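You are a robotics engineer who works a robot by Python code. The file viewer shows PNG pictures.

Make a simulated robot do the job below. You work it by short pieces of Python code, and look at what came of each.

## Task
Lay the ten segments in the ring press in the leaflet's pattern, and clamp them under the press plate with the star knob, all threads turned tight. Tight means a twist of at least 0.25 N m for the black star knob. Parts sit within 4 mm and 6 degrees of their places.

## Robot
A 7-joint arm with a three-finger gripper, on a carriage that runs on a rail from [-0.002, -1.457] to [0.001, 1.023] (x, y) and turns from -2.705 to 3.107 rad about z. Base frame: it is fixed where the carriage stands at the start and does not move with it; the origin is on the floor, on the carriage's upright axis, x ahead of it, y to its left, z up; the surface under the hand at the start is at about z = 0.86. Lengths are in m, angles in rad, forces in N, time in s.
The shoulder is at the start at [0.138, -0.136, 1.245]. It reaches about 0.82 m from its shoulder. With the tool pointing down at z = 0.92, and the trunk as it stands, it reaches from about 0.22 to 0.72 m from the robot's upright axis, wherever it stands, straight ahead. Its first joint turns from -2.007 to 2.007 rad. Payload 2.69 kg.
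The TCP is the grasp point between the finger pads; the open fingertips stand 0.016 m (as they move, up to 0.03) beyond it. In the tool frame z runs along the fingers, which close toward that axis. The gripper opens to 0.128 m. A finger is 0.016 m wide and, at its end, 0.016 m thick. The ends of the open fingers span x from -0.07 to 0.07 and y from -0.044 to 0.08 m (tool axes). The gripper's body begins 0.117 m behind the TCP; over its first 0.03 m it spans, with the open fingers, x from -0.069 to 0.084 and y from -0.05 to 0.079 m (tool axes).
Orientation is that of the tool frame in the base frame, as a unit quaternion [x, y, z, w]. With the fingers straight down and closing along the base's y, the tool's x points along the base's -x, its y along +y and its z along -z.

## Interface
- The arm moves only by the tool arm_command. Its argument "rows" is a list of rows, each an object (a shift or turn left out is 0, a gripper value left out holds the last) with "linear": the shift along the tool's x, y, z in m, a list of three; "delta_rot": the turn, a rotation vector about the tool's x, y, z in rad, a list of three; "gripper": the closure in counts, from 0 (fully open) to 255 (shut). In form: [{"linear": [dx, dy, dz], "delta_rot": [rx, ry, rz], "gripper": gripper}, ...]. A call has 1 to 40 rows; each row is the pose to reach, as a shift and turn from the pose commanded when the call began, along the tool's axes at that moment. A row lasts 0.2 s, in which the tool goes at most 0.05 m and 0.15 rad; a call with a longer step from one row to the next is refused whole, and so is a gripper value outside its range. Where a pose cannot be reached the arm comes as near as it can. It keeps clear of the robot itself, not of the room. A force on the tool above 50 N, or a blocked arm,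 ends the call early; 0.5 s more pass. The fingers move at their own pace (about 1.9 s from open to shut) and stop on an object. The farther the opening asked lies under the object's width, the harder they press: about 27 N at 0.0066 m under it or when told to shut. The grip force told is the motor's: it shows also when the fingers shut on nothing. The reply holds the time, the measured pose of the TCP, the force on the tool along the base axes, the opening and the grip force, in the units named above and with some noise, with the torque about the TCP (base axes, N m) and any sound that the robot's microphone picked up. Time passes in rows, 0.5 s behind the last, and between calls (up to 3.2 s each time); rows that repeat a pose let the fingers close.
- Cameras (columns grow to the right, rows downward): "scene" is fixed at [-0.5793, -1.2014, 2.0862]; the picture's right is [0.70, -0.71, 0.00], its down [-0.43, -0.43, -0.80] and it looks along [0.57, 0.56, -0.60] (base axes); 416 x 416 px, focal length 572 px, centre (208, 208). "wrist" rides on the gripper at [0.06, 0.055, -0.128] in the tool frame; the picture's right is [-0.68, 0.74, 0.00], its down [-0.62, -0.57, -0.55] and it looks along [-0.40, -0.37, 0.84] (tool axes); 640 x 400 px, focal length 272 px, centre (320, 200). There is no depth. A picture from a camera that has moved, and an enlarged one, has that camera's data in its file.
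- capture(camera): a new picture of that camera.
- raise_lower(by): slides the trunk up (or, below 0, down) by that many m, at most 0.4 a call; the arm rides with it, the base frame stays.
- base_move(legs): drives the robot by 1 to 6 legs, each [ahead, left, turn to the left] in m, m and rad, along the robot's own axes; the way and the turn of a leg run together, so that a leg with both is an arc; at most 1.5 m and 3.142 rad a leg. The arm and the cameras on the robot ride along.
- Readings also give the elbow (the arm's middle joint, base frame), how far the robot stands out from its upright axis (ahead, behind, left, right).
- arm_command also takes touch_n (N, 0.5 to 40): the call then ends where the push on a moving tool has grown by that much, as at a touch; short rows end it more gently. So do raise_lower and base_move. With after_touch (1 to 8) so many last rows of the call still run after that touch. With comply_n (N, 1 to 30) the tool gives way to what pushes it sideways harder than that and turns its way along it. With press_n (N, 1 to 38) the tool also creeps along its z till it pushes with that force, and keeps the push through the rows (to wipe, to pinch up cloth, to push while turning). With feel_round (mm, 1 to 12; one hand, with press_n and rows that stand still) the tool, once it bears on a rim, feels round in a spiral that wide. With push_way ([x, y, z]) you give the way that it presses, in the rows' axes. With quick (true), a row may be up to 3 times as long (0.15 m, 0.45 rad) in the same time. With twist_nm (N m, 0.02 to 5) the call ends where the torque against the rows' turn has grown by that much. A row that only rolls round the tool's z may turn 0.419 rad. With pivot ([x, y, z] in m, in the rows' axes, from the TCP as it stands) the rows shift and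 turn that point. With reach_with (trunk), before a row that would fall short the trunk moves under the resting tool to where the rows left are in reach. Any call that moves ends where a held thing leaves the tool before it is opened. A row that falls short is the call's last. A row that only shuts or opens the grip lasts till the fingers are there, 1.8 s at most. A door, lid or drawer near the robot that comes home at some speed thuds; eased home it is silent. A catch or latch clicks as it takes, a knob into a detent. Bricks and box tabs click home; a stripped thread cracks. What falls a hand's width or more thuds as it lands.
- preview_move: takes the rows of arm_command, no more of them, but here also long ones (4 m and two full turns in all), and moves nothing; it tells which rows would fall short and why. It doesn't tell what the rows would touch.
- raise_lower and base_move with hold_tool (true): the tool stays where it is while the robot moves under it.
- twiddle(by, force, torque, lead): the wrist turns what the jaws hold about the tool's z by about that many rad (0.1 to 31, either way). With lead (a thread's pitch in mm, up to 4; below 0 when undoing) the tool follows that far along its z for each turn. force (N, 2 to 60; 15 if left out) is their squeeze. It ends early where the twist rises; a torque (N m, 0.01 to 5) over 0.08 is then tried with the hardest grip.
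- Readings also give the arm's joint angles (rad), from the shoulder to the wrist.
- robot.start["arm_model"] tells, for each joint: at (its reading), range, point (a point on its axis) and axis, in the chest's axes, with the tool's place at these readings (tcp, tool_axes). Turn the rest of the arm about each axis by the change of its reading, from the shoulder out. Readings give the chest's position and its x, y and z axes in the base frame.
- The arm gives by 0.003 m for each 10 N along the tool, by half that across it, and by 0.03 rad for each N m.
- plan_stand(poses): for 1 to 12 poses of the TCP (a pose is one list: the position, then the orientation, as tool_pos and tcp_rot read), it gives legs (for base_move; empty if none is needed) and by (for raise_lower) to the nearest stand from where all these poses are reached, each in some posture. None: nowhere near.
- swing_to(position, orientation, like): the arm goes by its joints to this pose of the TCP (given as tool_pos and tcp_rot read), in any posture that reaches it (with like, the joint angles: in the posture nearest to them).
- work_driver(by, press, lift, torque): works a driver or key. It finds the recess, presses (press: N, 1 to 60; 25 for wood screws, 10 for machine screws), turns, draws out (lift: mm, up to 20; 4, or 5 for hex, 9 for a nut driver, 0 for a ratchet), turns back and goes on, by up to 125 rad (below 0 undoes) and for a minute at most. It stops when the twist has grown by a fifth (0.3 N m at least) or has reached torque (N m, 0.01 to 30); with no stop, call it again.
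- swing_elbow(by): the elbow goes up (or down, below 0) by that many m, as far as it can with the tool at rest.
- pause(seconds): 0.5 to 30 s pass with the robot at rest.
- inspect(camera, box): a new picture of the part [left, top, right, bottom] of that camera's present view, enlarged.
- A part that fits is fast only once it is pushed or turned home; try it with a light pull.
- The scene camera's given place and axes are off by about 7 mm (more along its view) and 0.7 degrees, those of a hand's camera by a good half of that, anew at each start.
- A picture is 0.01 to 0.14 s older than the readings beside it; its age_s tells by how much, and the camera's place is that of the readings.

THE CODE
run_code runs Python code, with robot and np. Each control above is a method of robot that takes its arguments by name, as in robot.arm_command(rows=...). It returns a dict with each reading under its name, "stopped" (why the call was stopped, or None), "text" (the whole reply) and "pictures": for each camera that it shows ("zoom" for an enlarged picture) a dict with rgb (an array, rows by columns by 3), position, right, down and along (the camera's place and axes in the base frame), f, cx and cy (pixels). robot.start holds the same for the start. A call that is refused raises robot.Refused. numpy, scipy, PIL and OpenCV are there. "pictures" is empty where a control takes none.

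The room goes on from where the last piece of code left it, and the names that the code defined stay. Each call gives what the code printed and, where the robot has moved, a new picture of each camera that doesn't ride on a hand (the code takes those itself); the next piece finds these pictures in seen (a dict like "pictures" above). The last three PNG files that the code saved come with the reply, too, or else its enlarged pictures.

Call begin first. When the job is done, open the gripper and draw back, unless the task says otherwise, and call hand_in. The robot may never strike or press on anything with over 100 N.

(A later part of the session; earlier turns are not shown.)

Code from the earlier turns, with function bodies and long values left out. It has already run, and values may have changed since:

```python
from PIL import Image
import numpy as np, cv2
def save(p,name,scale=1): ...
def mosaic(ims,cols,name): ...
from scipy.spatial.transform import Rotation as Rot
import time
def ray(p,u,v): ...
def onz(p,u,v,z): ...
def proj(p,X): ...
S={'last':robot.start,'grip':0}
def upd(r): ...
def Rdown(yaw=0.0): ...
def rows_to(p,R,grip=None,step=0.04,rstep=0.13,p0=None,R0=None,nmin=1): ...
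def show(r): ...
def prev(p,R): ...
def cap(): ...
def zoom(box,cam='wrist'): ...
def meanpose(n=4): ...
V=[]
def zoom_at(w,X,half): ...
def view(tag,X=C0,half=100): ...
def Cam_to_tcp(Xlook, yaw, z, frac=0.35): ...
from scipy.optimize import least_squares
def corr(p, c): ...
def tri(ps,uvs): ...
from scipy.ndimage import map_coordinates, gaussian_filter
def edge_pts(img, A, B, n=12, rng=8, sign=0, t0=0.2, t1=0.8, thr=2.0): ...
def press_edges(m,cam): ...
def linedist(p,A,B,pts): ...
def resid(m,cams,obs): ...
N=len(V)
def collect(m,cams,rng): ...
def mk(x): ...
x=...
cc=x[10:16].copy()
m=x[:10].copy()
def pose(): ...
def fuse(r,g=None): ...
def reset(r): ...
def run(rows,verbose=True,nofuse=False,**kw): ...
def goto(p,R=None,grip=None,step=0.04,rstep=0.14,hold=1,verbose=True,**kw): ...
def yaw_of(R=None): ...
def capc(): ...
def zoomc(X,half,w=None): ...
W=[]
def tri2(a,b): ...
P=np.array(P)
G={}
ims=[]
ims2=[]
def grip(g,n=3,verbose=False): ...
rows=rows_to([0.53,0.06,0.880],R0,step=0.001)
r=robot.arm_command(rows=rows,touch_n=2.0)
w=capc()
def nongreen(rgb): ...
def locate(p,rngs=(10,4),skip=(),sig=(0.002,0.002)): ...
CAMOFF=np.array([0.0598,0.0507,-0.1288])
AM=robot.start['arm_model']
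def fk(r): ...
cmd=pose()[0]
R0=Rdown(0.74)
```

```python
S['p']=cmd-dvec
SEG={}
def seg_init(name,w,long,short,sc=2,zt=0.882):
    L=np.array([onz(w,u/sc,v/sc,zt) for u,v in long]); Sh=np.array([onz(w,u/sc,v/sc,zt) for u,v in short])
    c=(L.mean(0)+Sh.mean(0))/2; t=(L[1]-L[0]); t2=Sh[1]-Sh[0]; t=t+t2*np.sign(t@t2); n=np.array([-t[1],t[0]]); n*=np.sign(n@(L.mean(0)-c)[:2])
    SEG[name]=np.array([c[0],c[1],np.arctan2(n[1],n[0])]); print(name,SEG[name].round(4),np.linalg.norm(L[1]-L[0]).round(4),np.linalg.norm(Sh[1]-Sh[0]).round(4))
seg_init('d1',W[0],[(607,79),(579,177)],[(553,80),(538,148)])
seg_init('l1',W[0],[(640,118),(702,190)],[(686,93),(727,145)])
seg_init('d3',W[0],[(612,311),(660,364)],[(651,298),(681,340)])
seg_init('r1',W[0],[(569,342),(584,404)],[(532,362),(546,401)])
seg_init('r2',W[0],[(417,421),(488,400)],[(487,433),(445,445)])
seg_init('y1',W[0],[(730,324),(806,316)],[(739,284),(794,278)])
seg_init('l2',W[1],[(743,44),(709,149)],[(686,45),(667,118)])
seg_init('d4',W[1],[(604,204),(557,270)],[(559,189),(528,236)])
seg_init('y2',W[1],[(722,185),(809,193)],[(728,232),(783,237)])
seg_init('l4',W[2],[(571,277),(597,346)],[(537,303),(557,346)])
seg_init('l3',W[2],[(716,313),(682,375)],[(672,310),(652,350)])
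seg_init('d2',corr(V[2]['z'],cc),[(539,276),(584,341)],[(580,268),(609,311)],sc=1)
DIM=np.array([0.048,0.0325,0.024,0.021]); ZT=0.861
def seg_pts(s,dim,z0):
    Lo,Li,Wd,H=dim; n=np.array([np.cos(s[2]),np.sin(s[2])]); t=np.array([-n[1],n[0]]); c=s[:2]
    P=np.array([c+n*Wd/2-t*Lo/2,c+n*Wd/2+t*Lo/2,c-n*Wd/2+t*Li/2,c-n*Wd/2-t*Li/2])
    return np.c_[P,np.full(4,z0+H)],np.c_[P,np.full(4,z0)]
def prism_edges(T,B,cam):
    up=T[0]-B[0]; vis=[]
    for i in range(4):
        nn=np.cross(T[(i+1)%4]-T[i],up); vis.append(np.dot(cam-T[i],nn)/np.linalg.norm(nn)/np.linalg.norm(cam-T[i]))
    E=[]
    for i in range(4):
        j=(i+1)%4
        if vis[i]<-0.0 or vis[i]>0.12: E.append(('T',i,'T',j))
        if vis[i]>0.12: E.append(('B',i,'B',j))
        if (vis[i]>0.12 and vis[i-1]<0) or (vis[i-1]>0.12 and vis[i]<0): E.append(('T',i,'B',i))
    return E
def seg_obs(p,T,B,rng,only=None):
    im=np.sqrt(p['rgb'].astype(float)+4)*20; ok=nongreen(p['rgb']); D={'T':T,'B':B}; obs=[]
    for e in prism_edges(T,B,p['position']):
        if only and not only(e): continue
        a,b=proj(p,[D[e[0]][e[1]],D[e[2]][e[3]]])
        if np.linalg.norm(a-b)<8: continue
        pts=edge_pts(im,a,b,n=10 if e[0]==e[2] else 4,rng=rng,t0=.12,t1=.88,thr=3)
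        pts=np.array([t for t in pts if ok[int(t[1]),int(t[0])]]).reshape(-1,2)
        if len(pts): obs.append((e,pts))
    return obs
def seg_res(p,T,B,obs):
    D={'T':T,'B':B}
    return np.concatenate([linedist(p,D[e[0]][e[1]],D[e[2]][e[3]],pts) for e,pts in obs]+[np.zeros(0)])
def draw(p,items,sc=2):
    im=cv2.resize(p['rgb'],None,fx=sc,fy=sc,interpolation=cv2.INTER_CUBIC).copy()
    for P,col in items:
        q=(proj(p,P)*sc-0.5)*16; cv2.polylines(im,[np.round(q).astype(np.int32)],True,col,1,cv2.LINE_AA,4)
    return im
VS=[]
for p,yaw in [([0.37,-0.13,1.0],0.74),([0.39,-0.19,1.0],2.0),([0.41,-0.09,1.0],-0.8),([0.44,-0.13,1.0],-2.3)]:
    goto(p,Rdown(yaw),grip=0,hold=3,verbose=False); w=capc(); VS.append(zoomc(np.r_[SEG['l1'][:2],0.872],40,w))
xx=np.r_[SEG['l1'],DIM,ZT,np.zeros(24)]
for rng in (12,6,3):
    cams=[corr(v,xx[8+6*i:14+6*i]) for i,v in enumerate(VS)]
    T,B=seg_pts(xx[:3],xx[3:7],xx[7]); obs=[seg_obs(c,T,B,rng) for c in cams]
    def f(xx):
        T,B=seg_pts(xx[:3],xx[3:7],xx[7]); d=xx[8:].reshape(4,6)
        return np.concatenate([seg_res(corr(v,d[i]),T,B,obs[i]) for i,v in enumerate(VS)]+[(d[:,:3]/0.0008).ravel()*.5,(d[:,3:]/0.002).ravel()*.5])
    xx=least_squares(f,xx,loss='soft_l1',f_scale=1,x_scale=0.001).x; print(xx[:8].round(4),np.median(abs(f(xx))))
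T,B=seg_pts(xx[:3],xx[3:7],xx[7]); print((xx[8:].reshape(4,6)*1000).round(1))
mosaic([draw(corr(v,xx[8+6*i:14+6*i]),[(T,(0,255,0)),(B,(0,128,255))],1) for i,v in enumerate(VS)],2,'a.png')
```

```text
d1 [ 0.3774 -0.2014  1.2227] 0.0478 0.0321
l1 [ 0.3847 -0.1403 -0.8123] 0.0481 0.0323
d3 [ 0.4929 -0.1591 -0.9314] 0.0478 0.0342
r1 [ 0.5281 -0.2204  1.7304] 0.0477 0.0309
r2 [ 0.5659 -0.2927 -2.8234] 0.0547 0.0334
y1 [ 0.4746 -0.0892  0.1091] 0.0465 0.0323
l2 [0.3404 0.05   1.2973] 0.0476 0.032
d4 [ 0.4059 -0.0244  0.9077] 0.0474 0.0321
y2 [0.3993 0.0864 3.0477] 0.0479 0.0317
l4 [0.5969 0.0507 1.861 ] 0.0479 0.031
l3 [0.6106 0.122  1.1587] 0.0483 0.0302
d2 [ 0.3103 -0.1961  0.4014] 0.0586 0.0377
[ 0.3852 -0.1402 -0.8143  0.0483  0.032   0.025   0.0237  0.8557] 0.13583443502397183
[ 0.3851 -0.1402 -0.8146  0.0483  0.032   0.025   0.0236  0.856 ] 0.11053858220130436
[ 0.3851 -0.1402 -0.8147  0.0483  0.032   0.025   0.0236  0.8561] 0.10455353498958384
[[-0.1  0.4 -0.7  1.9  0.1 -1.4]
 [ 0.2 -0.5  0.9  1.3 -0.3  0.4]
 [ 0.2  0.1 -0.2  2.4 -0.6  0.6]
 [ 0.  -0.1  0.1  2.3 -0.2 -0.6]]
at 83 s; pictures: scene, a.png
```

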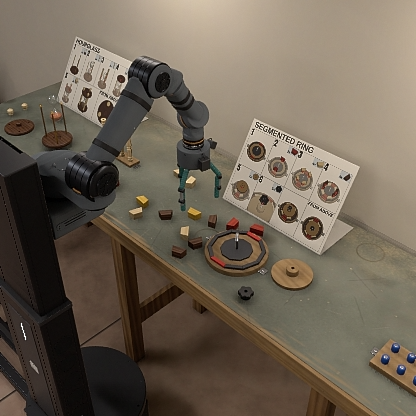

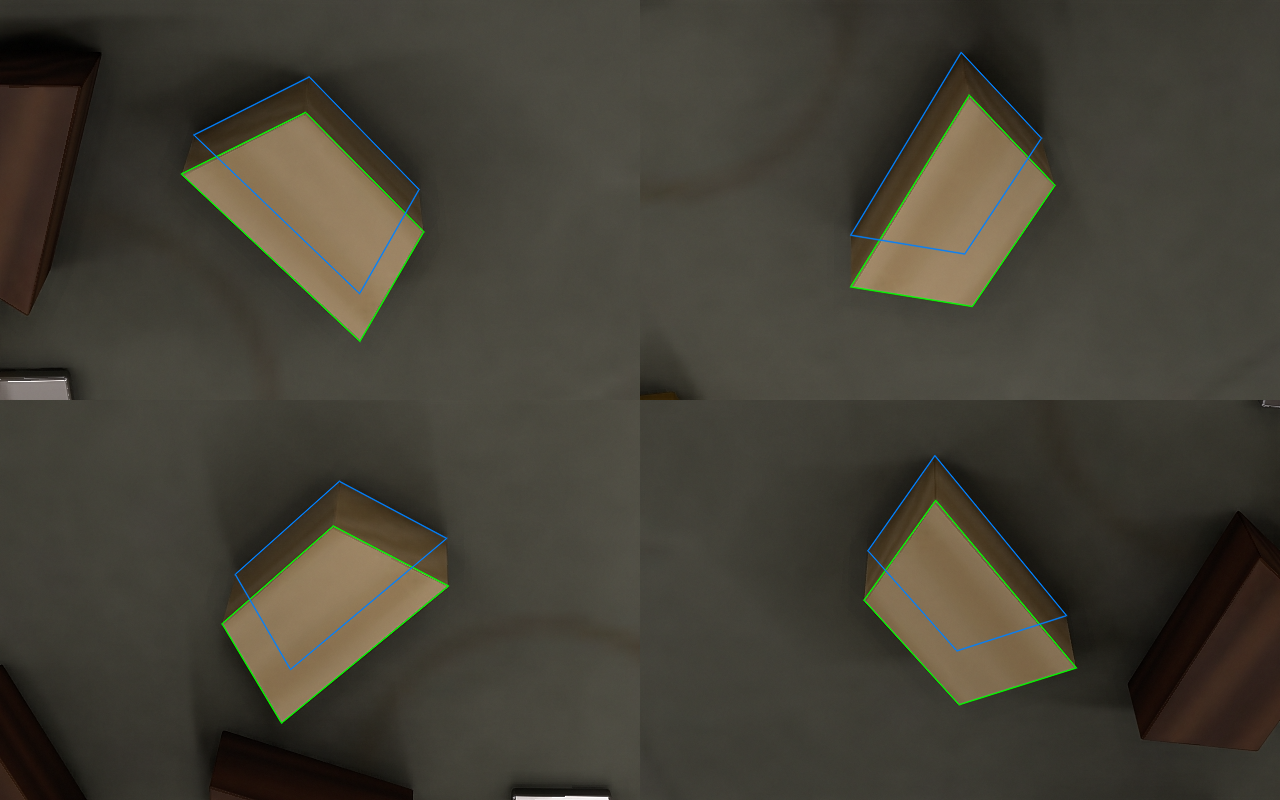

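```python
SEG['l1']=xx[:3].copy(); DIM=xx[3:7].copy(); ZT=0.858
goto([0.50,0.0,1.0],Rdown(0.74),hold=1,verbose=False)
# nominal camera in the tool frame
Rn=np.mean([v['pose'][1].inv().as_matrix()@np.array([v['w']['right'],v['w']['down'],v['w']['along']]).T for v in V],0)
U,_,Vt=np.linalg.svd(Rn); Rn=U@Vt; print(Rn.round(4))
def toolcam(p,c=None):
    q=dict(p); q['position']=np.array([0.06,0.055,-0.128]); q['right'],q['down'],q['along']=Rn.T
    return corr(q,cc if c is None else c)
FG={}
ims=[]
for g in (0,90,180):
    r=grip(g); Rf=r['grip_width']/2+0.008; w=cap(); FG[g]=[]
    for a in (90,210,330):
        c=np.array([Rf*np.cos(np.radians(a)),Rf*np.sin(np.radians(a)),0.015 if g else 0.005])
        z=zoom_at(toolcam(w),c,35); FG[g].append((a,Rf,z)); q=toolcam(z)
        th=np.linspace(0,2*np.pi,40); zt={0:0.016,90:0.028,180:0.030}[g]
        circ=lambda zz:np.c_[c[0]+0.008*np.cos(th),c[1]+0.008*np.sin(th),np.full(40,zz)]
        ims.append(draw(q,[(circ(zt),(255,255,0)),(circ(zt-0.015),(255,0,255))],1)[:,100:540])
mosaic(ims,3,'a.png')
```

```text
[[-0.6758 -0.6162 -0.4045]
 [ 0.7371 -0.5649 -0.3708]
 [ 0.     -0.5488  0.836 ]]
at 91 s; pictures: scene, a.png
```

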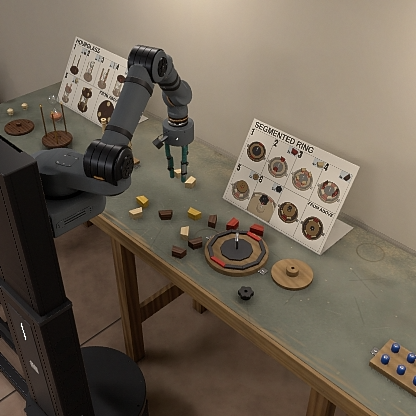

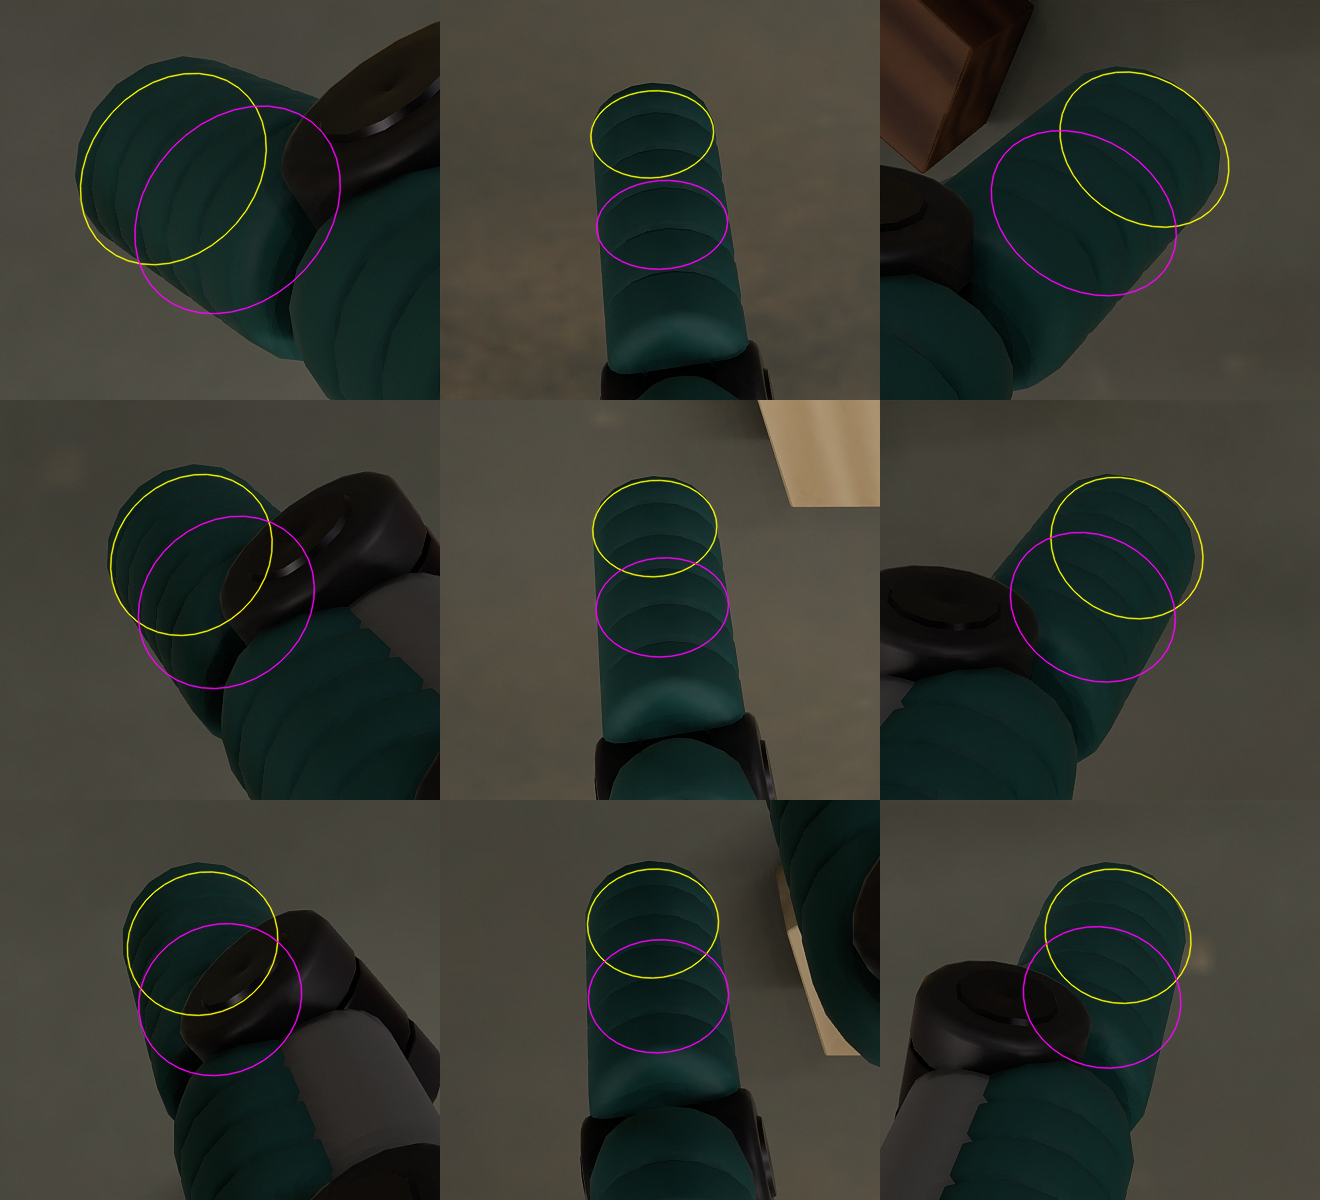

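```python
def finger_boundary(z):
    im=gaussian_filter(z['rgb'].astype(float),(1,1,0)); g=(im[...,1]-im[...,0])/(im[...,1]+5)
    mask=(g>0.27).astype(np.uint8)
    cs,_=cv2.findContours(mask,cv2.RETR_EXTERNAL,cv2.CHAIN_APPROX_NONE)
    return np.concatenate([c[:,0,:] for c in cs if len(c)>200]).astype(float)+0.5
def cyl_d(q,uv,c,zt):
    d=np.array(q['along'])+((uv[:,0]-q['cx'])/q['f'])[:,None]*np.array(q['right'])+((uv[:,1]-q['cy'])/q['f'])[:,None]*np.array(q['down'])
    o=q['position']; t=((c-o[:2])@d[:,:2].T)/(d[:,:2]**2).sum(1); t=np.minimum(t,(zt-o[2])/d[:,2])
    P=o+d*t[:,None]; return np.linalg.norm(P[:,:2]-c,axis=1),P[:,2]
FO=[]
for gi,g in enumerate((0,90,180)):
    for a,Rf,z in FG[g]:
        uv=finger_boundary(z)[::8]; c=Rf*np.array([np.cos(np.radians(a)),np.sin(np.radians(a))]); zt=[0.016,0.028,0.030][gi]
        dd,zz=cyl_d(toolcam(z),uv,c,zt); k=(abs(dd-0.008)<0.0016)&(zz>zt-(0.025 if a==210 else 0.008))
        FO.append((gi,a,Rf,z,uv[k]))
def fres(c6,e):
    return np.concatenate([cyl_d(toolcam(z,c6),uv,(Rf+e[4])*np.array([np.cos(np.radians(a)),np.sin(np.radians(a))]),e[gi])[0]-e[3] for gi,a,Rf,z,uv in FO])
y0=np.r_[cc,0.016,0.028,0.030,0.008,0]
s=least_squares(lambda y:np.r_[fres(y[:6],y[6:])/0.0001,(y[:6]-cc)/0.003,(y[8]-0.03)/0.0003],y0,loss='soft_l1',x_scale=0.001); print('fingers only',s.x.round(4),np.median(abs(s.fun)),len(s.fun))
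# joint
obsP=collect(x[:10],mk(x),3)
obsP=[(i,j,p[[0,-1]]) for i,j,p in obsP]
T,B=seg_pts(xx[:3],xx[3:7],xx[7]); obsS=[seg_obs(corr(v,xx[8+6*i:14+6*i]),T,B,3) for i,v in enumerate(VS)]
def uncorr(p,c):
    Rc=np.array([p['right'],p['down'],p['along']]).T@Rot.from_rotvec(-c[3:6]).as_matrix()
    q=dict(p); q['position']=p['position']-Rc@c[:3]; q['right'],q['down'],q['along']=Rc.T; return q
VSr=[uncorr(v,cc) for v in VS]
n1=len(x); n2=n1+len(xx)
def F(y):
    x_=y[:n1]; xx_=y[n1:n2]; e=y[n2:]; d=x_[16:].reshape(N,6); d2=xx_[8:].reshape(4,6)
    T,B=seg_pts(xx_[:3],xx_[3:7],xx_[7])
    return np.concatenate([resid(x_[:10],mk(x_),obsP)*2,(d[:,:3]/0.0007).ravel(),(d[:,3:]/0.0015).ravel(),(d2[:,:3]/0.0007).ravel(),(d2[:,3:]/0.0015).ravel(),
      *[seg_res(corr(corr(v,d2[i]),x_[10:16]),T,B,obsS[i]) for i,v in enumerate(VSr)],fres(x_[10:16],e)/0.0004,[(e[2]-0.03)/0.0005,(xx_[7]+e[2]-0.889)/0.0007]])
t0=time.time()
s=least_squares(F,np.r_[x,xx,s.x[6:]],loss='soft_l1',f_scale=2,x_scale=0.001,max_nfev=8); y=s.x
print(time.time()-t0,'press',y[:10].round(4),'cc',y[10:16].round(4),'seg',y[n1:n1+8].round(4),'fing',y[n2:].round(4))
print((y[16:n1].reshape(N,6)*1000).round(1),(y[n1+8:n2].reshape(4,6)*1000).round(1))
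```

```text
fingers only [-0.0022  0.0028  0.0024 -0.0024  0.0005  0.0138  0.0163  0.0274  0.03
  0.0077 -0.0001] 0.44493775985648615 387
35.269333600997925 press [ 0.4401 -0.318  -0.0018  0.0875  0.0754  0.0491  0.8862  0.8788  0.8841
  0.9457] cc [-0.0017  0.0027  0.0022 -0.0027 -0.0025  0.0128] seg [ 0.3853 -0.1401 -0.822   0.0477  0.0317  0.0247  0.0233  0.8591] fing [ 0.0163  0.0274  0.03    0.0077 -0.0001]
[[-0.5 -0.2  0.2 -0.2 -0.2  0.3]
 [-0.7 -0.5 -0.6 -1.3 -0.4  0. ]
 [-0.9 -0.2  0.4  0.3  0.2  0.3]
 [-0.4 -0.4 -0.2  2.3 -0.4  0.2]
 [ 0.1  0.2 -0.4 -0.   0.4  0.5]
 [ 0.4 -0.2 -1.1  1.9 -0.4 -0.6]
 [-0.4  0.9  0.1  1.   0.2  0.4]
 [-0.  -0.3 -0.2 -1.3  0.5  0.1]
 [-0.1 -0.4  0.1 -1.  -1.  -0.2]
 [-0.2 -0.  -1.1 -1.1  0.  -0.5]
 [ 0.6 -0.5  1.5 -0.2 -0.3 -0.5]
 [ 0.2  0.1  0.7 -0.8  0.5  0.4]
 [ 0.  -0.1 -0.4  0.9 -0.3 -0.6]] [[-0.4  0.3 -0.7  0.3 -0.4 -0.5]
 [ 0.1 -0.3  0.8  0.3 -0.   0.1]
 [-0.1  0.  -0.2  0.5 -0.3  0.2]
 [-0.1 -0.3  0.1  0.7 -0.2 -0.2]]
at 91 s; pictures: none, as the robot has not moved
```

```python
cc_old=cc.copy(); cc=y[10:16].copy(); m=y[:10].copy(); DIM=y[n1+3:n1+7].copy(); ZT=0.859; SEG['l1']=y[n1:n1+3].copy()
W=[corr(uncorr(w,cc_old),cc) for w in W]
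TC=toolcam(cap()); CAMOFF=TC['position'].copy(); RCT=np.array([TC['right'],TC['down'],TC['along']]).T; print(CAMOFF)
print('leaflet foot',onz(W[0],742/2,463/2,ZT),onz(W[0],300/2,465/2,ZT),'mid line',tri([W[0],W[1]],[(750/2,661/2),(474/2,680/2)]))
S['yaw']=0.74
def go(p,yaw=None,grip=None,step=0.04,rstep=0.14,hold=1,verbose=False,nmin=1,**kw):
    pc,Rc=pose(); y0=S['yaw']+((yaw_of(Rc)-S['yaw']+np.pi)%(2*np.pi)-np.pi)
    if yaw is None: yaw=S['yaw']
    p=np.array(p,float)
    n=int(max(nmin,np.ceil(np.linalg.norm(p-pc)/step),np.ceil(abs(yaw-y0)/rstep)))
    if n+hold>40 or abs(yaw-y0)>2.9:
        r=go((p+pc)/2,(yaw+y0)/2,grip,step,rstep,0,False,**kw)
        if r['stopped']: return r
        return go(p,yaw,grip,step,rstep,hold,verbose,**kw)
    r=goto(p,Rdown(yaw),grip,step,rstep,hold,verbose,**kw); S['yaw']=yaw
    if r['stopped']: S['yaw']=y0+((yaw_of()-y0+np.pi)%(2*np.pi)-np.pi)
    return r
def fit_seg(p,s0,z0=None,rngs=(16,8,4),freez=False):
    z0=ZT if z0 is None else z0
    v=np.r_[s0,z0]
    for rng in rngs:
        T,B=seg_pts(v[:3],DIM,v[3]); obs=seg_obs(p,T,B,rng)
        def f(v):
            T,B=seg_pts(v[:3],DIM,v[3]); return np.r_[seg_res(p,T,B,obs),(v[3]-z0)/(0.003 if freez else 0.00002)]
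        s=least_squares(f,v,loss='cauchy',f_scale=max(0.5,rng/8),x_scale=[.001,.001,.03,.001]); v=s.x
    rr=abs(s.fun[:-1]); return v,(len(rr),round(float(np.mean(rr<1)),2))
def see_seg(name,half=40,w=None,z0=None):
    z0=ZT if z0 is None else z0
    z=zoomc(np.r_[SEG[name][:2],z0+0.012],half,w); best=None
    for dx,dy in [(0,0),(.002,0),(-.002,0),(0,.002),(0,-.002)]:
        v,info=fit_seg(z,SEG[name]+[dx,dy,0],z0)
        if best is None or info[0]*info[1]>best[1][0]*best[1][1]: best=(v,info)
        if info[1]>0.85: break
    v,info=best
    print(name,v.round(4),info,'moved',((v[:2]-SEG[name][:2])*1000).round(1),np.degrees(v[2]-SEG[name][2]).round(1))
    SEG[name]=v[:3].copy(); T,B=seg_pts(v[:3],DIM,v[3])
    return draw(z,[(T,(0,255,0)),(B,(0,128,255))],1)
go([0.53,-0.25,1.0],0.74,grip=0,hold=3)
w=capc(); ims=[see_seg(n,45,w) for n in ('r1','r2','d3')]
mosaic(ims+[w['rgb']],2,'a.png')
```

```text
[ 0.05857019  0.05139245 -0.12768375]
leaflet foot [ 0.62247344 -0.08745308  0.859     ] [ 0.61932666 -0.4354522   0.859     ] mid line [ 0.68270907 -0.09704706  0.98633118]
r1 [ 0.53   -0.2218  1.7686  0.859 ] (44, 0.86) moved [ 1.8 -1.3] 2.2
r2 [ 0.5677 -0.2963 -2.815   0.859 ] (44, 0.93) moved [ 1.8 -3.6] 0.5
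d3 [ 0.4945 -0.1595 -0.9421  0.859 ] (42, 0.71) moved [ 1.6 -0.5] -0.6
at 94 s; pictures: scene, a.png
```

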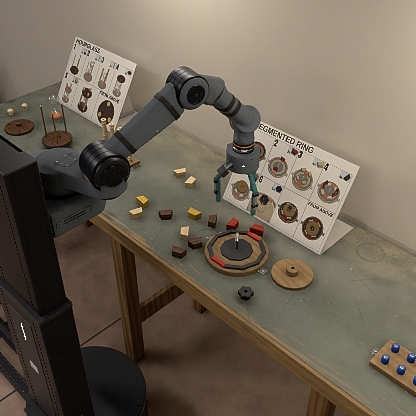

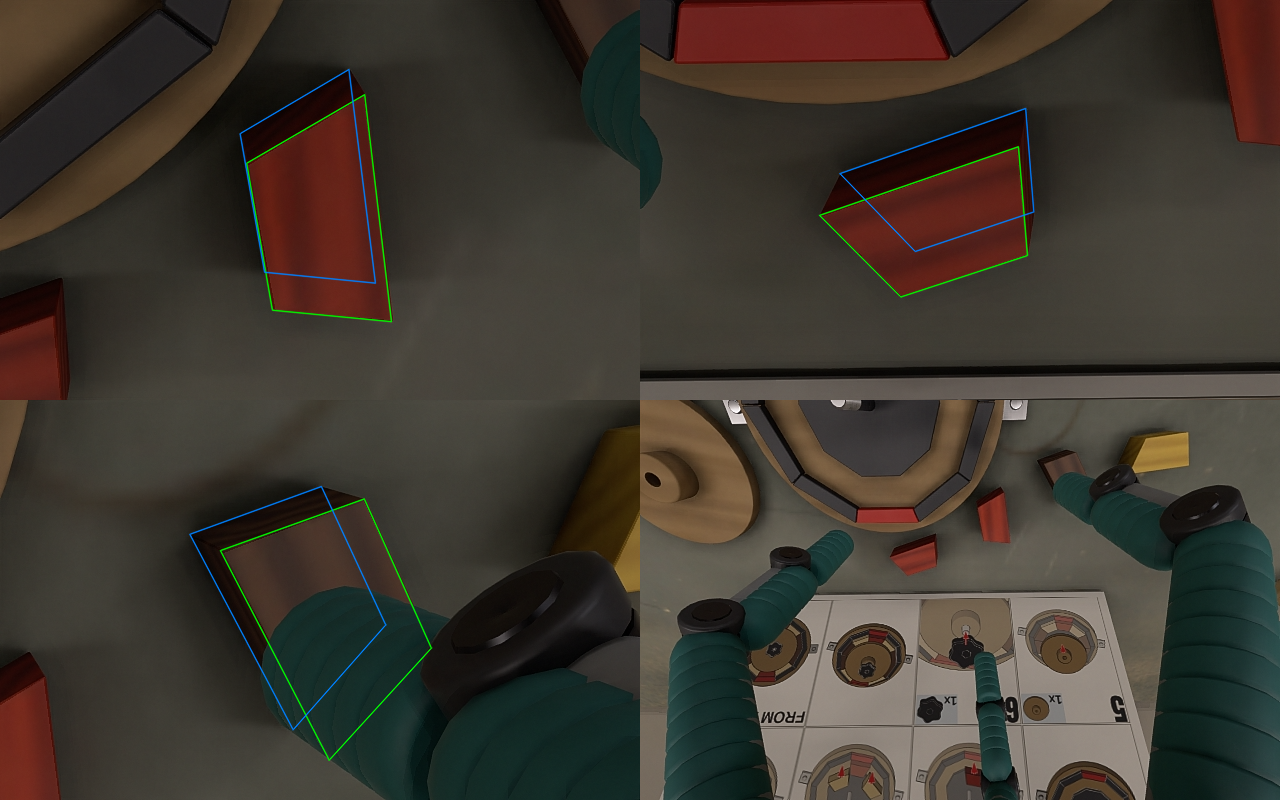

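```python
def vcam(p,P=None,R=None):
    if P is None: P,R=pose()
    q=dict(p); q['position']=P+R.apply(CAMOFF); q['right'],q['down'],q['along']=(R.as_matrix()@RCT).T; return q
def vzoom(X,half):
    w=cap(); wv=vcam(w); z=zoom_at(wv,X,half)
    wc=corr(w,cc); Rt=np.array([wc['right'],wc['down'],wc['along']]).T@RCT.T
    real=wc['position']-Rt@CAMOFF
    return vcam(z),wv,real
OFF=0.0066; TIP=0.030; HG=0.011
def wrap(a): return (a+np.pi)%(2*np.pi)-np.pi
def j7(p,yaw): return -yaw+1.2*np.arctan2(p[1]+0.136,p[0]-0.138)-0.25
def pick_yaw(p,yaw,near=None):
    c=[yaw+2*np.pi*k for k in (-2,-1,0,1,2)]; return min(c,key=lambda t:abs(j7(p,t)))
def grasp_pose(s,a=210):
    n=np.array([np.cos(s[2]),np.sin(s[2])]); p=s[:2]+OFF*n
    return p,pick_yaw(p,s[2]+np.radians(a))
def polyd(P,q):
    return -cv2.pointPolygonTest((P[:,:2]*1000).astype(np.float32),(float(q[0]*1000),float(q[1]*1000)),True)/1000
def clearance(name,g):
    s=SEG[name]; p,_=grasp_pose(s); Rf=(0.128-g*0.000503)/2+0.008; out=[]
    for da in (np.pi,np.pi/3,-np.pi/3):
        q=p+Rf*np.array([np.cos(s[2]+da),np.sin(s[2]+da)])
        d={k:polyd(seg_pts(v,DIM,ZT)[0],q) for k,v in SEG.items() if k!=name and k not in DONE}; d['press']=np.linalg.norm(q-m[:2])-0.1
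        k=min(d,key=d.get); out.append((k,round((d[k]-0.008)*1000,1)))
    return out
DONE=set()
for n in SEG: 
    p,yw=grasp_pose(SEG[n]); print(n,clearance(n,150),round(yw,2),round(j7(p,yw),2))
def rel_seg(name,half=40,s0=None,z0=None,freez=True):
    s0=SEG[name] if s0 is None else s0
    z,wv,real=vzoom(np.r_[s0[:2],ZT+0.015],half)
    dz=pose()[0][2]-real[2]
    z0=ZT+0.7*dz if z0 is None else z0
    best=None
    for dx,dy in [(0,0),(.002,0),(-.002,0),(0,.002),(0,-.002)]:
        v,info=fit_seg(z,s0+[dx,dy,0],z0,rngs=(20,10,4),freez=freez)
        if best is None or info[0]*info[1]>best[1][0]*best[1][1]: best=(v,info)
        if info[1]>0.85: break
    v,info=best; T,B=seg_pts(v[:3],DIM,v[3])
    print(' rel',name,'d',((v[:2]-s0[:2])*1000).round(1),'dyaw',np.degrees(v[2]-s0[2]).round(1),'z',v[3].round(4),'prior',round(z0,4),info)
    return v,info,draw(z,[(T,(0,255,0)),(B,(0,128,255))],1)
p,yw=grasp_pose(SEG['r1'])
go([*p,0.98],yw,grip=150); go([*p,0.925],yw,hold=2,verbose=True)
v,info,im=rel_seg('r1')
mosaic([im,cap()['rgb']],2,'a.png')
```

```text
d1 [('press', np.float64(7.8)), ('l1', 10.4), ('press', np.float64(23.5))] -1.4 0.86
l1 [('d1', 54.3), ('y1', 43.3), ('d1', 2.7)] 2.84 -3.14
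d3 [('y1', 19.3), ('r1', 38.5), ('r1', 18.8)] 2.72 -3.07
r1 [('press', np.float64(9.7)), ('d3', 16.9), ('d3', 41.9)] -0.85 0.36
r2 [('press', np.float64(48.8)), ('press', np.float64(7.5)), ('press', np.float64(-3.5))] 0.85 -1.54
y1 [('l1', 46.2), ('d4', 60.6), ('d3', 16.1)] -2.51 2.42
l2 [('y2', 57.7), ('y2', 59.8), ('y2', 1.3)] -1.32 1.98
d4 [('l1', 66.0), ('l2', 41.1), ('y1', 45.3)] -1.71 1.95
y2 [('l2', 58.4), ('l2', -0.9), ('l2', 55.5)] 0.43 0.18
l4 [('l3', 73.6), ('l3', 51.8), ('l3', 14.5)] -0.76 0.99
l3 [('l4', 23.0), ('l4', 81.4), ('l4', 61.8)] -1.46 1.82
d2 [('d1', 65.5), ('d1', 36.6), ('d1', 8.0)] -2.22 1.59
pos [ 0.5268 -0.216   0.9257] q [ 0.414  0.91   0.    -0.002] F [0.5, 0.1, 0.8] T [0.0, 0.0, 0.02] w 0.0524 ff 0.0 stop None
   est [ 0.5283 -0.2154  0.9251] err [-1.9 -0.7  0.7]
 rel r1 d [0.5 1.8] dyaw 0.3 z 0.8585 prior 0.8591 (52, 0.71)
at 97 s; pictures: scene, a.png
```

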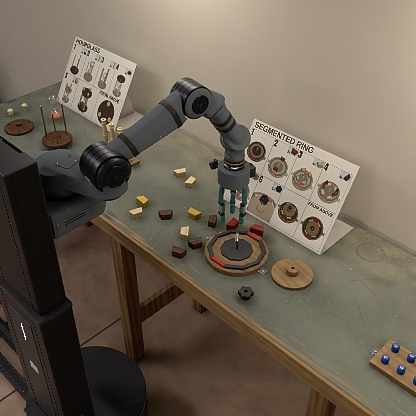

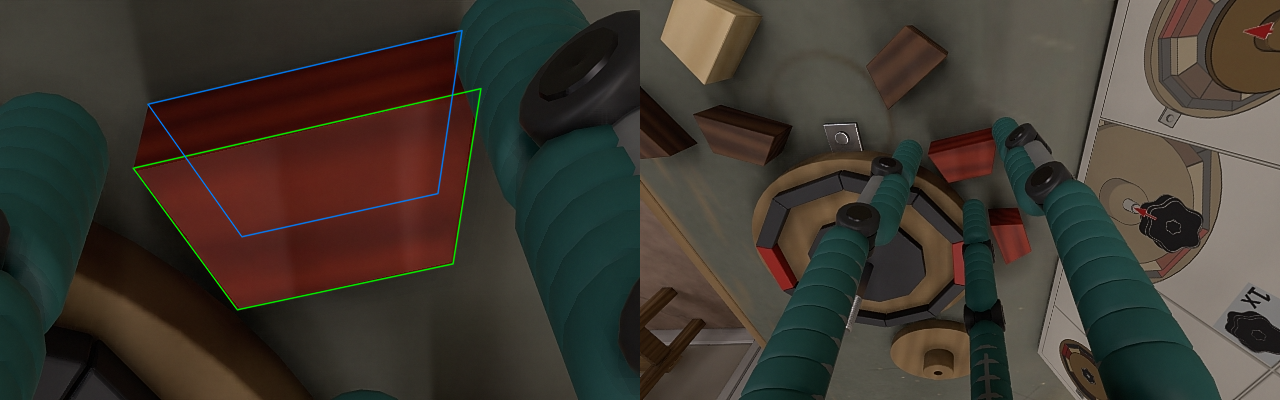

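```python
SEG['r1']=v[:3].copy(); p,yw=grasp_pose(v)
go([*p,ZT+HG+TIP],yw,step=0.005,hold=2,touch_n=4,verbose=True)
v,info,im=rel_seg('r1')
mosaic([im,cap()['rgb']],2,'a.png')
```

```text
pos [ 0.5302 -0.2129  0.8994] q [ 0.408  0.913  0.    -0.002] F [-0.3, 1.1, 0.0] T [0.0, -0.02, 0.03] w 0.0524 ff 0.1 stop None
   est [ 0.5293 -0.2134  0.8999] err [ 1.1  0.6 -0.6]
 rel r1 d [-1.6 -1.5] dyaw -0.0 z 0.8582 prior 0.8587 (55, 0.75)
at 99 s; pictures: scene, a.png
```

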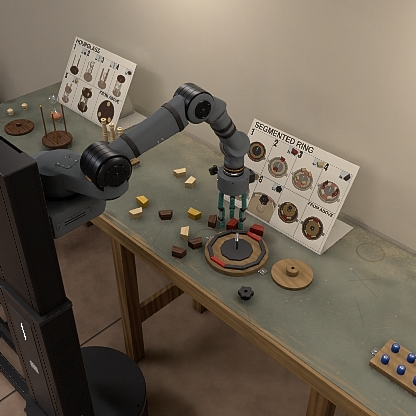

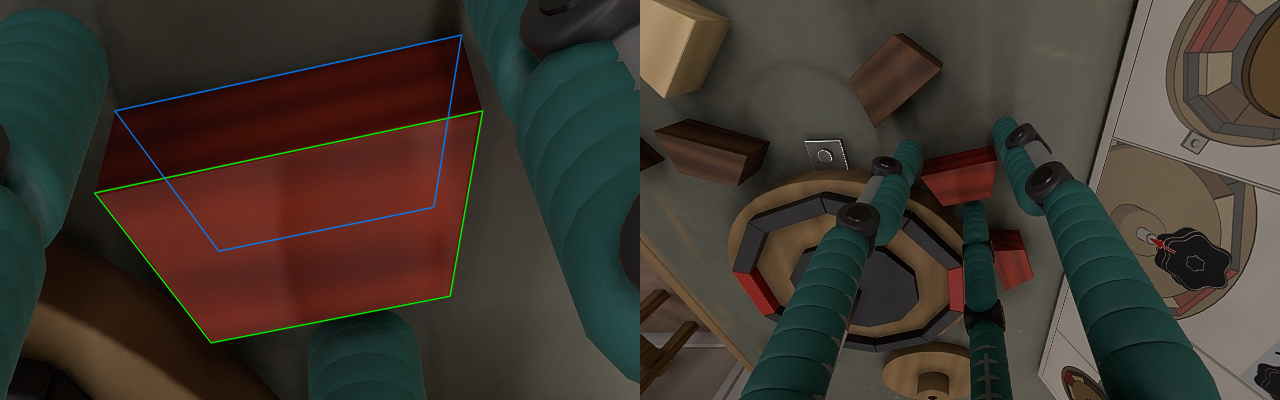

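```python
def nudge(dp,dyaw=0.,n=2,**kw):
    pc,Rc=pose(); R=Rot.from_euler('z',dyaw)*Rc
    rows=rows_to(pc+np.array(dp),R); rows+=[dict(rows[-1]) for _ in range(n-1)]
    S['yaw']+=dyaw
    return run(rows,verbose=False,nofuse=True,**kw)
def center_on(name,tol=0.0006,it=4):
    for i in range(it):
        v,info,im=rel_seg(name); SEG[name]=v[:3].copy()
        p,yw=grasp_pose(v); d=p-pose()[0][:2]; dy=wrap(yw-yaw_of())
        print('   off',(d*1000).round(1),np.degrees(dy).round(1))
        if info[1]<0.5 or np.linalg.norm(d)>0.006: raise RuntimeError('bad fit')
        if np.linalg.norm(d)<tol or i==it-1: break
        nudge([*d,0],dy)
    return im
im=center_on('r1')
r=run([{'gripper':g} for g in (158,165,170,174,178,182,186,190,190)],verbose=True)
v,info,im2=rel_seg('r1'); print((grasp_pose(v)[0]-pose()[0][:2])*1000)
mosaic([im,im2],2,'a.png')
```

```text
rel r1 d [-1.6 -1.5] dyaw -0.1 z 0.8582 prior 0.8587 (54, 0.72)
   off [-1.8 -1.6] -0.1
 rel r1 d [-0.6 -0.1] dyaw -0.1 z 0.8583 prior 0.8588 (54, 0.69)
   off [-0.6 -0.1] -0.1
pos [ 0.5282 -0.2139  0.8998] q [ 0.408  0.913  0.    -0.002] F [-0.3, -0.1, -0.2] T [-0.04, -0.01, 0.01] w 0.0371 ff 15.2 stop None
   est [ 0.5275 -0.215   0.8999] err [ 0.7  1.1 -0.1]
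 rel r1 d [-0.1 -0.4] dyaw 0.1 z 0.858 prior 0.8588 (27, 0.78)
[-0.73586238 -0.48512199]
at 103 s; pictures: scene, a.png
```

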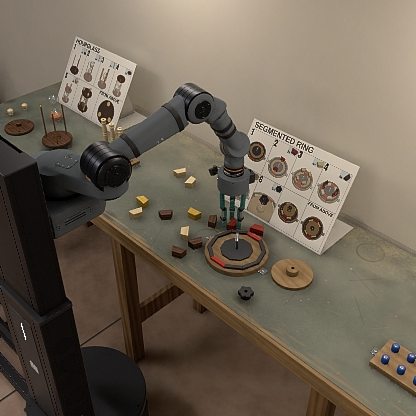

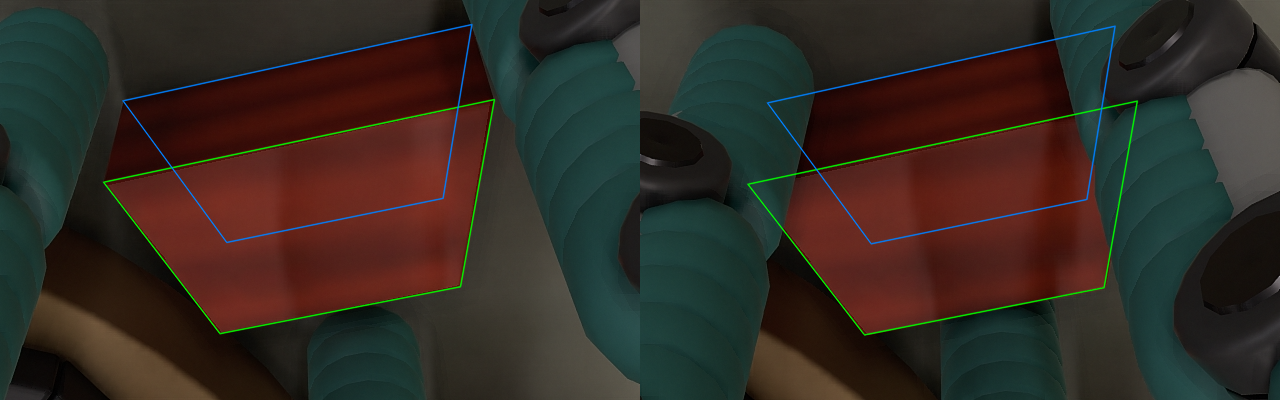

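```python
run([{'gripper':196}]*2,verbose=True)
HELD={}
def store_held(v):
    P,R=pose(); HELD['c']=R.inv().apply(np.r_[v[:2],v[3]]-P); HELD['a']=wrap(v[2]-yaw_of(R)); print('held',(HELD['c']*1000).round(1),np.degrees(HELD['a']).round(1))
def held_at(P,R):
    c=P+R.apply(HELD['c']); return np.r_[c[:2],wrap(HELD['a']+yaw_of(R))],c[2]
def held_pts(P,R):
    R0=Rdown(0); s,z0=held_at(np.zeros(3),R0); T,B=seg_pts(s,DIM,z0)
    return P+(R*R0.inv()).apply(T),P+(R*R0.inv()).apply(B)
def refit_held(freez=False):
    P,R=pose(); s,z0=held_at(P,R); z,wv,real=vzoom(np.r_[s[:2],z0+0.015],40)
    v,info=fit_seg(z,s,z0,rngs=(8,4),freez=freez); T,B=seg_pts(v[:3],DIM,v[3])
    print(' held refit',((np.r_[v[:2],v[3]]-np.r_[s[:2],z0])*1000).round(1),np.degrees(wrap(v[2]-s[2])).round(1),info)
    return v,info,draw(z,[(T,(0,255,0)),(B,(0,128,255))],1)
v,info,im=rel_seg('r1',freez=False,z0=0.8584); store_held(v)
go([*pose()[0][:2],0.96],step=0.02,verbose=True)
v,info,im1=refit_held()
AP=0.0625   # apothem of a segment's middle
def slot(k,dr=0.,dt=0.):
    a=m[2]+k*np.pi/5; n=np.array([np.cos(a),np.sin(a)]); t=np.array([-n[1],n[0]])
    return np.r_[m[:2]+(AP+dr)*n+dt*t,a]
def tcp_for(s,zb):
    yw=s[2]-HELD['a']; p=np.r_[s[:2],zb]-Rdown(yw).apply(HELD['c']); return p,pick_yaw(p,yw)
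p,yw=tcp_for(slot(0),m[7]+0.03); print(p,yw)
go([p[0],p[1],0.965],yw); go(p,yw,hold=2,verbose=True)
w=cap(); save(w,'b.png',2); mosaic([im,im1],2,'a.png')
```

```text
pos [ 0.5282 -0.2139  0.8997] q [ 0.408  0.913  0.    -0.002] F [0.2, 1.0, -0.2] T [0.0, 0.0, 0.01] w 0.0371 ff 25.4 stop None
   est [ 0.5275 -0.215   0.8999] err [ 0.7  1.1 -0.2]
 rel r1 d [-0.1 -0.2] dyaw -0.0 z 0.8584 prior 0.8584 (28, 0.79)
held [-5.5 -3.9 41.5] 149.9
pos [ 0.5277 -0.2136  0.96  ] q [0.41  0.912 0.001 0.   ] F [0.3, 1.1, -0.1] T [0.01, 0.02, -0.01] w 0.0371 ff 26.2 stop None
   est [ 0.5275 -0.2147  0.96  ] err [0.2 1.4 0. ]
 held refit [ 0. -0.  0.] 0.1 (29, 0.66)
[ 0.50934565 -0.31874306  0.95029796] -2.617266763132423
pos [ 0.5106 -0.3189  0.9499] q [0.966 0.26  0.001 0.001] F [-1.2, -0.7, 0.0] T [0.01, 0.03, 0.01] w 0.0371 ff 25.8 stop None
   est [ 0.5096 -0.3188  0.9502] err [ 1.3 -0.2 -0.4]
at 109 s; pictures: scene, b.png, a.png
```

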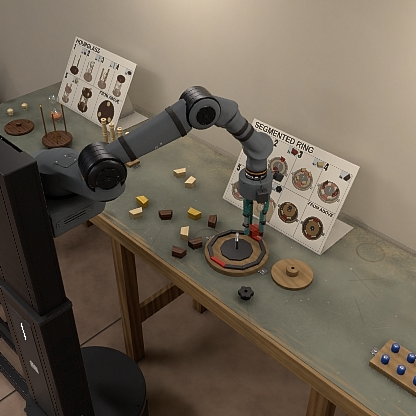

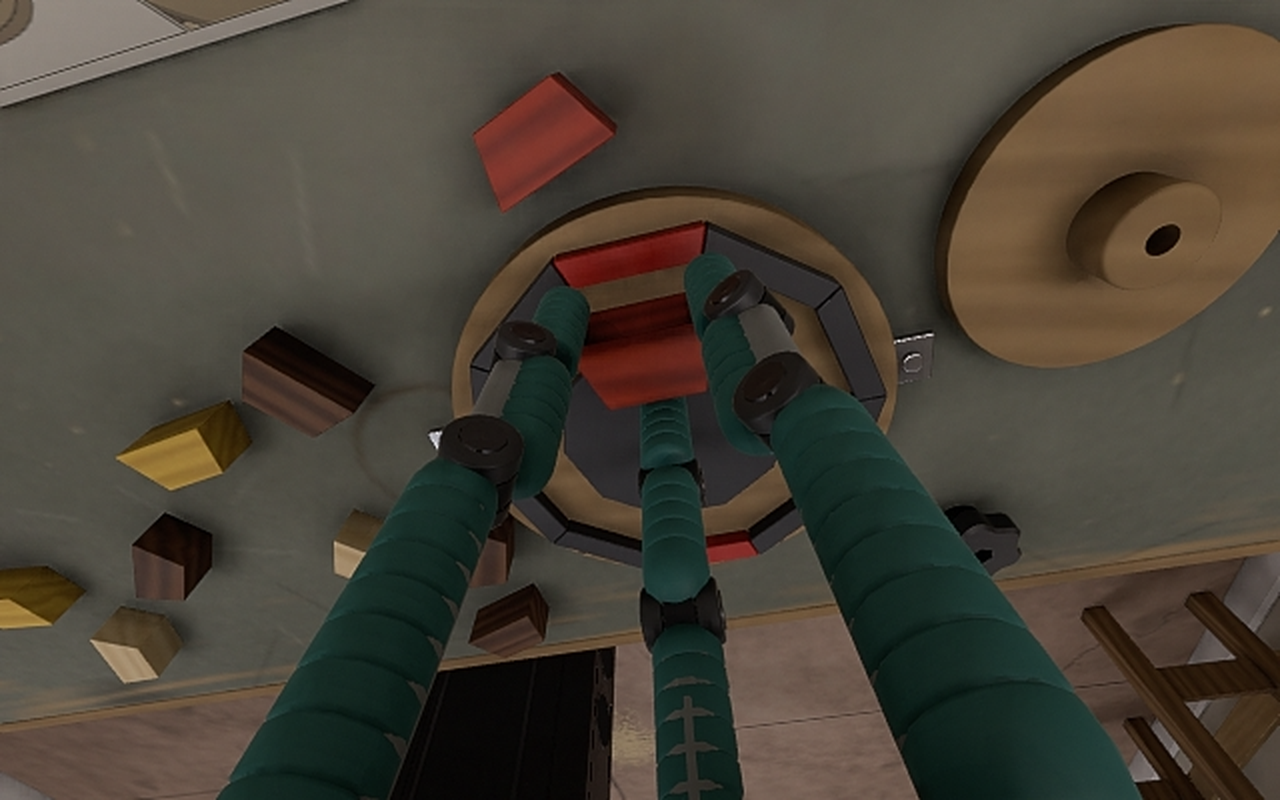

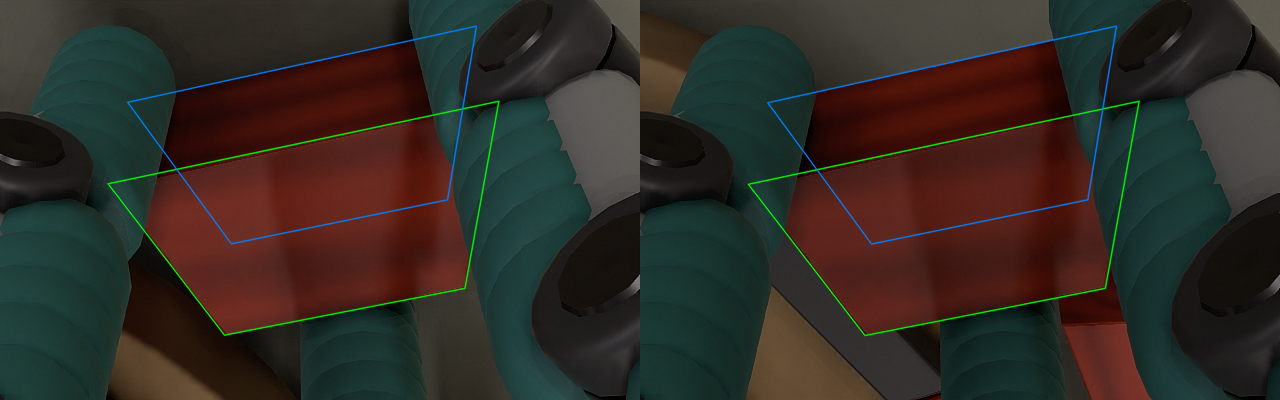

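```python
FPOLY=[np.array(P,float)/2 for P in ([(530,290),(565,278),(596,300),(592,335),(576,380),(560,480),(524,510),(494,560),(384,800),(216,800),(414,460),(434,420),(472,398),(488,328),(526,312)],
 [(679,265),(710,245),(762,262),(802,318),(806,350),(872,396),(1154,800),(946,800),(772,464),(736,454),(696,370)],
 [(635,380),(693,380),(712,470),(733,590),(752,800),(647,800),(633,600)])]
PLACED={}
def occl_mask(q,hulls,fingers=True):
    M=np.zeros(q['rgb'].shape[:2],np.uint8); k=q['f']/271.8
    if fingers:
        for P in FPOLY: cv2.fillPoly(M,[np.round((P-[320,200])*k+[q['cx'],q['cy']]).astype(np.int32)],1)
    for H in hulls: cv2.fillConvexPoly(M,cv2.convexHull(np.round(proj(q,H)).astype(np.int32)),1)
    d=int(4*k)*2+1
    return ~cv2.dilate(M,np.ones((d,d),np.uint8)).astype(bool)&nongreen(q['rgb'])
def press_edges2(cam):
    cx,cy,th,ao,ai,ac,zr,zf,zc=m[:9]; E=[]
    for k in range(10):
        a=th+k*np.pi/5; n=np.array([np.cos(a),np.sin(a),0]); t=np.array([-n[1],n[0],0]); c=np.array([cx,cy,0])
        for nm,ap,zt,sg in (('o',ao,zr,1),('i',ai,zr,-1),('c',ac,zc,1)):
            mid=c+ap*n; vis=sg*np.dot(cam-mid,n)>0; zz=zf if vis else zt; h=ap*np.tan(np.pi/10)
            if nm!='c' and k%5==0 and vis: continue
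            E.append((nm,k,mid-h*t+[0,0,zz],mid+h*t+[0,0,zz],sg*n))
    return E
def locate2(p,held=True,rngs=(12,5),sig=(0.002,0.002),fingers=True):
    im=p['rgb'].astype(float); wood=(im[...,0]-im[...,2]); redc=(im[...,1]-0.7*im[...,0]); d=np.zeros(6)
    for rng in rngs:
        q=corr(p,d); obs=[]
        Rt=Rot.from_matrix(np.array([q['right'],q['down'],q['along']]).T@RCT.T); Pt=q['position']-Rt.apply(CAMOFF)
        hulls=[np.vstack(seg_pts(s,DIM,m[7])) for s in PLACED.values()]+([np.vstack(held_pts(Pt,Rt))] if held else [])
        ok=occl_mask(q,hulls,fingers)
        for (nm,k,A,B,n) in press_edges2(q['position']):
            if nm!='o' and k in PLACED: continue
            a,b=proj(q,[A,B]); mid=(A+B)/2; o=proj(q,[mid+n*0.002])[0]-proj(q,[mid])[0]; dd=b-a
            pts=edge_pts(redc if (nm!='c' and k%5==0) else wood,a,b,n=10,rng=rng,t0=.12,t1=.88,sign=np.sign(o@np.array([-dd[1],dd[0]])),thr=2.0)
            pts=np.array([t for t in pts if ok[int(t[1]),int(t[0])]]).reshape(-1,2)
            if len(pts): obs.append((A,B,pts))
        def f(d):
            q=corr(p,d); return np.r_[np.concatenate([linedist(q,A,B,pts) for A,B,pts in obs]),d[:3]/sig[0]*.7,d[3:]/sig[1]*.7]
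        d=least_squares(f,d,loss='cauchy',f_scale=max(0.7,rng/8),x_scale=0.001).x
    rr=f(d)[:-6]; q=corr(p,d)
    Rt=Rot.from_matrix(np.array([q['right'],q['down'],q['along']]).T@RCT.T); Pt=q['position']-Rt.apply(CAMOFF)
    return q,Pt,Rt,(len(rr),round(float(np.median(abs(rr))),2),round(float(np.mean(abs(rr)<0.7)),2)),np.vstack([o[2] for o in obs])
def deca(ap,z):
    a=m[2]+np.pi/10+np.arange(10)*np.pi/5; r=ap/np.cos(np.pi/10); return np.c_[m[0]+r*np.cos(a),m[1]+r*np.sin(a),np.full(10,z)]
def where(k,verbose=True,dr=0,dt=0):
    z=corr(zoom([170,50,490,300]),cc)
    q,Pt,Rt,info,pts=locate2(z)
    s,zb=held_at(Pt,Rt); t=slot(k); n=np.array([np.cos(t[2]),np.sin(t[2])]); tt=np.array([-n[1],n[0]])
    e=np.array([(s[:2]-t[:2])@n,(s[:2]-t[:2])@tt,zb-m[7],wrap(s[2]-t[2])])
    tilt=np.degrees(Rt.apply([0,0,1])[:2])
    if verbose: print(' where: radial %.1f tang %.1f height %.1f yaw %.1f'%(e[0]*1e3,e[1]*1e3,e[2]*1e3,np.degrees(e[3])),'tilt',tilt.round(1),info,'cmd err',((Pt-pose()[0])*1e3).round(1))
    T,B=held_pts(Pt,Rt)
    im=draw(q,[(T,(0,255,0)),(B,(0,128,255)),(deca(m[3],m[6]),(255,255,0)),(deca(m[4],m[6]),(255,255,0)),(deca(m[5],m[8]),(255,255,0))],2)
    for u,v_ in pts: cv2.circle(im,(int(u*2),int(v_*2)),2,(255,0,255),-1)
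    return e,im,info
def servo(k,dr,dt,h,tol=0.0004,it=5,**kw):
    t=slot(k); n=np.array([np.cos(t[2]),np.sin(t[2]),0]); tt=np.array([-n[1],n[0],0])
    for i in range(it):
        e,im,info=where(k); d=np.array([dr,dt,h,0])-e
        if info[0]<25 or info[2]<0.6: raise RuntimeError('poor press fit')
        if (np.linalg.norm(d[:2])<tol and abs(d[2])<0.001 and abs(d[3])<0.006) or i==it-1: break
        r=nudge(d[0]*n+d[1]*tt+[0,0,d[2]],d[3],**kw)
        if r['stopped']: show(r); return where(k)[:2]
    return e,im
AP=(m[4]+m[5])/2; print(AP)
e,im,info=where(0)
e,im=servo(0,0.0003,0,0.011)
Image.fromarray(im).save('a.png')
```

```text
0.06222690045042792
 where: radial 0.1 tang -1.3 height 31.0 yaw 0.0 tilt [0.1 0. ] (89, 0.14, 1.0) cmd err [-0.5 -1.3  1.1]
 where: radial 0.1 tang -1.3 height 31.0 yaw 0.0 tilt [0.1 0. ] (89, 0.14, 1.0) cmd err [-0.5 -1.3  1.1]
 where: radial -0.6 tang -1.2 height 10.6 yaw 0.1 tilt [ 0.1 -0. ] (77, 0.2, 1.0) cmd err [-1.4 -2.4  0.6]
 where: radial 0.8 tang 1.1 height 11.3 yaw 0.0 tilt [ 0.1 -0.1] (76, 0.23, 0.99) cmd err [-0.9 -1.3  0.9]
 where: radial 0.6 tang -0.4 height 11.1 yaw 0.1 tilt [ 0.1 -0. ] (77, 0.2, 0.97) cmd err [-0.5 -1.7  1. ]
 where: radial -0.0 tang 0.3 height 10.9 yaw -0.5 tilt [ 0.1 -0. ] (76, 0.21, 1.0) cmd err [-0.9 -1.5  0.9]
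at 111 s; pictures: scene, a.png
```

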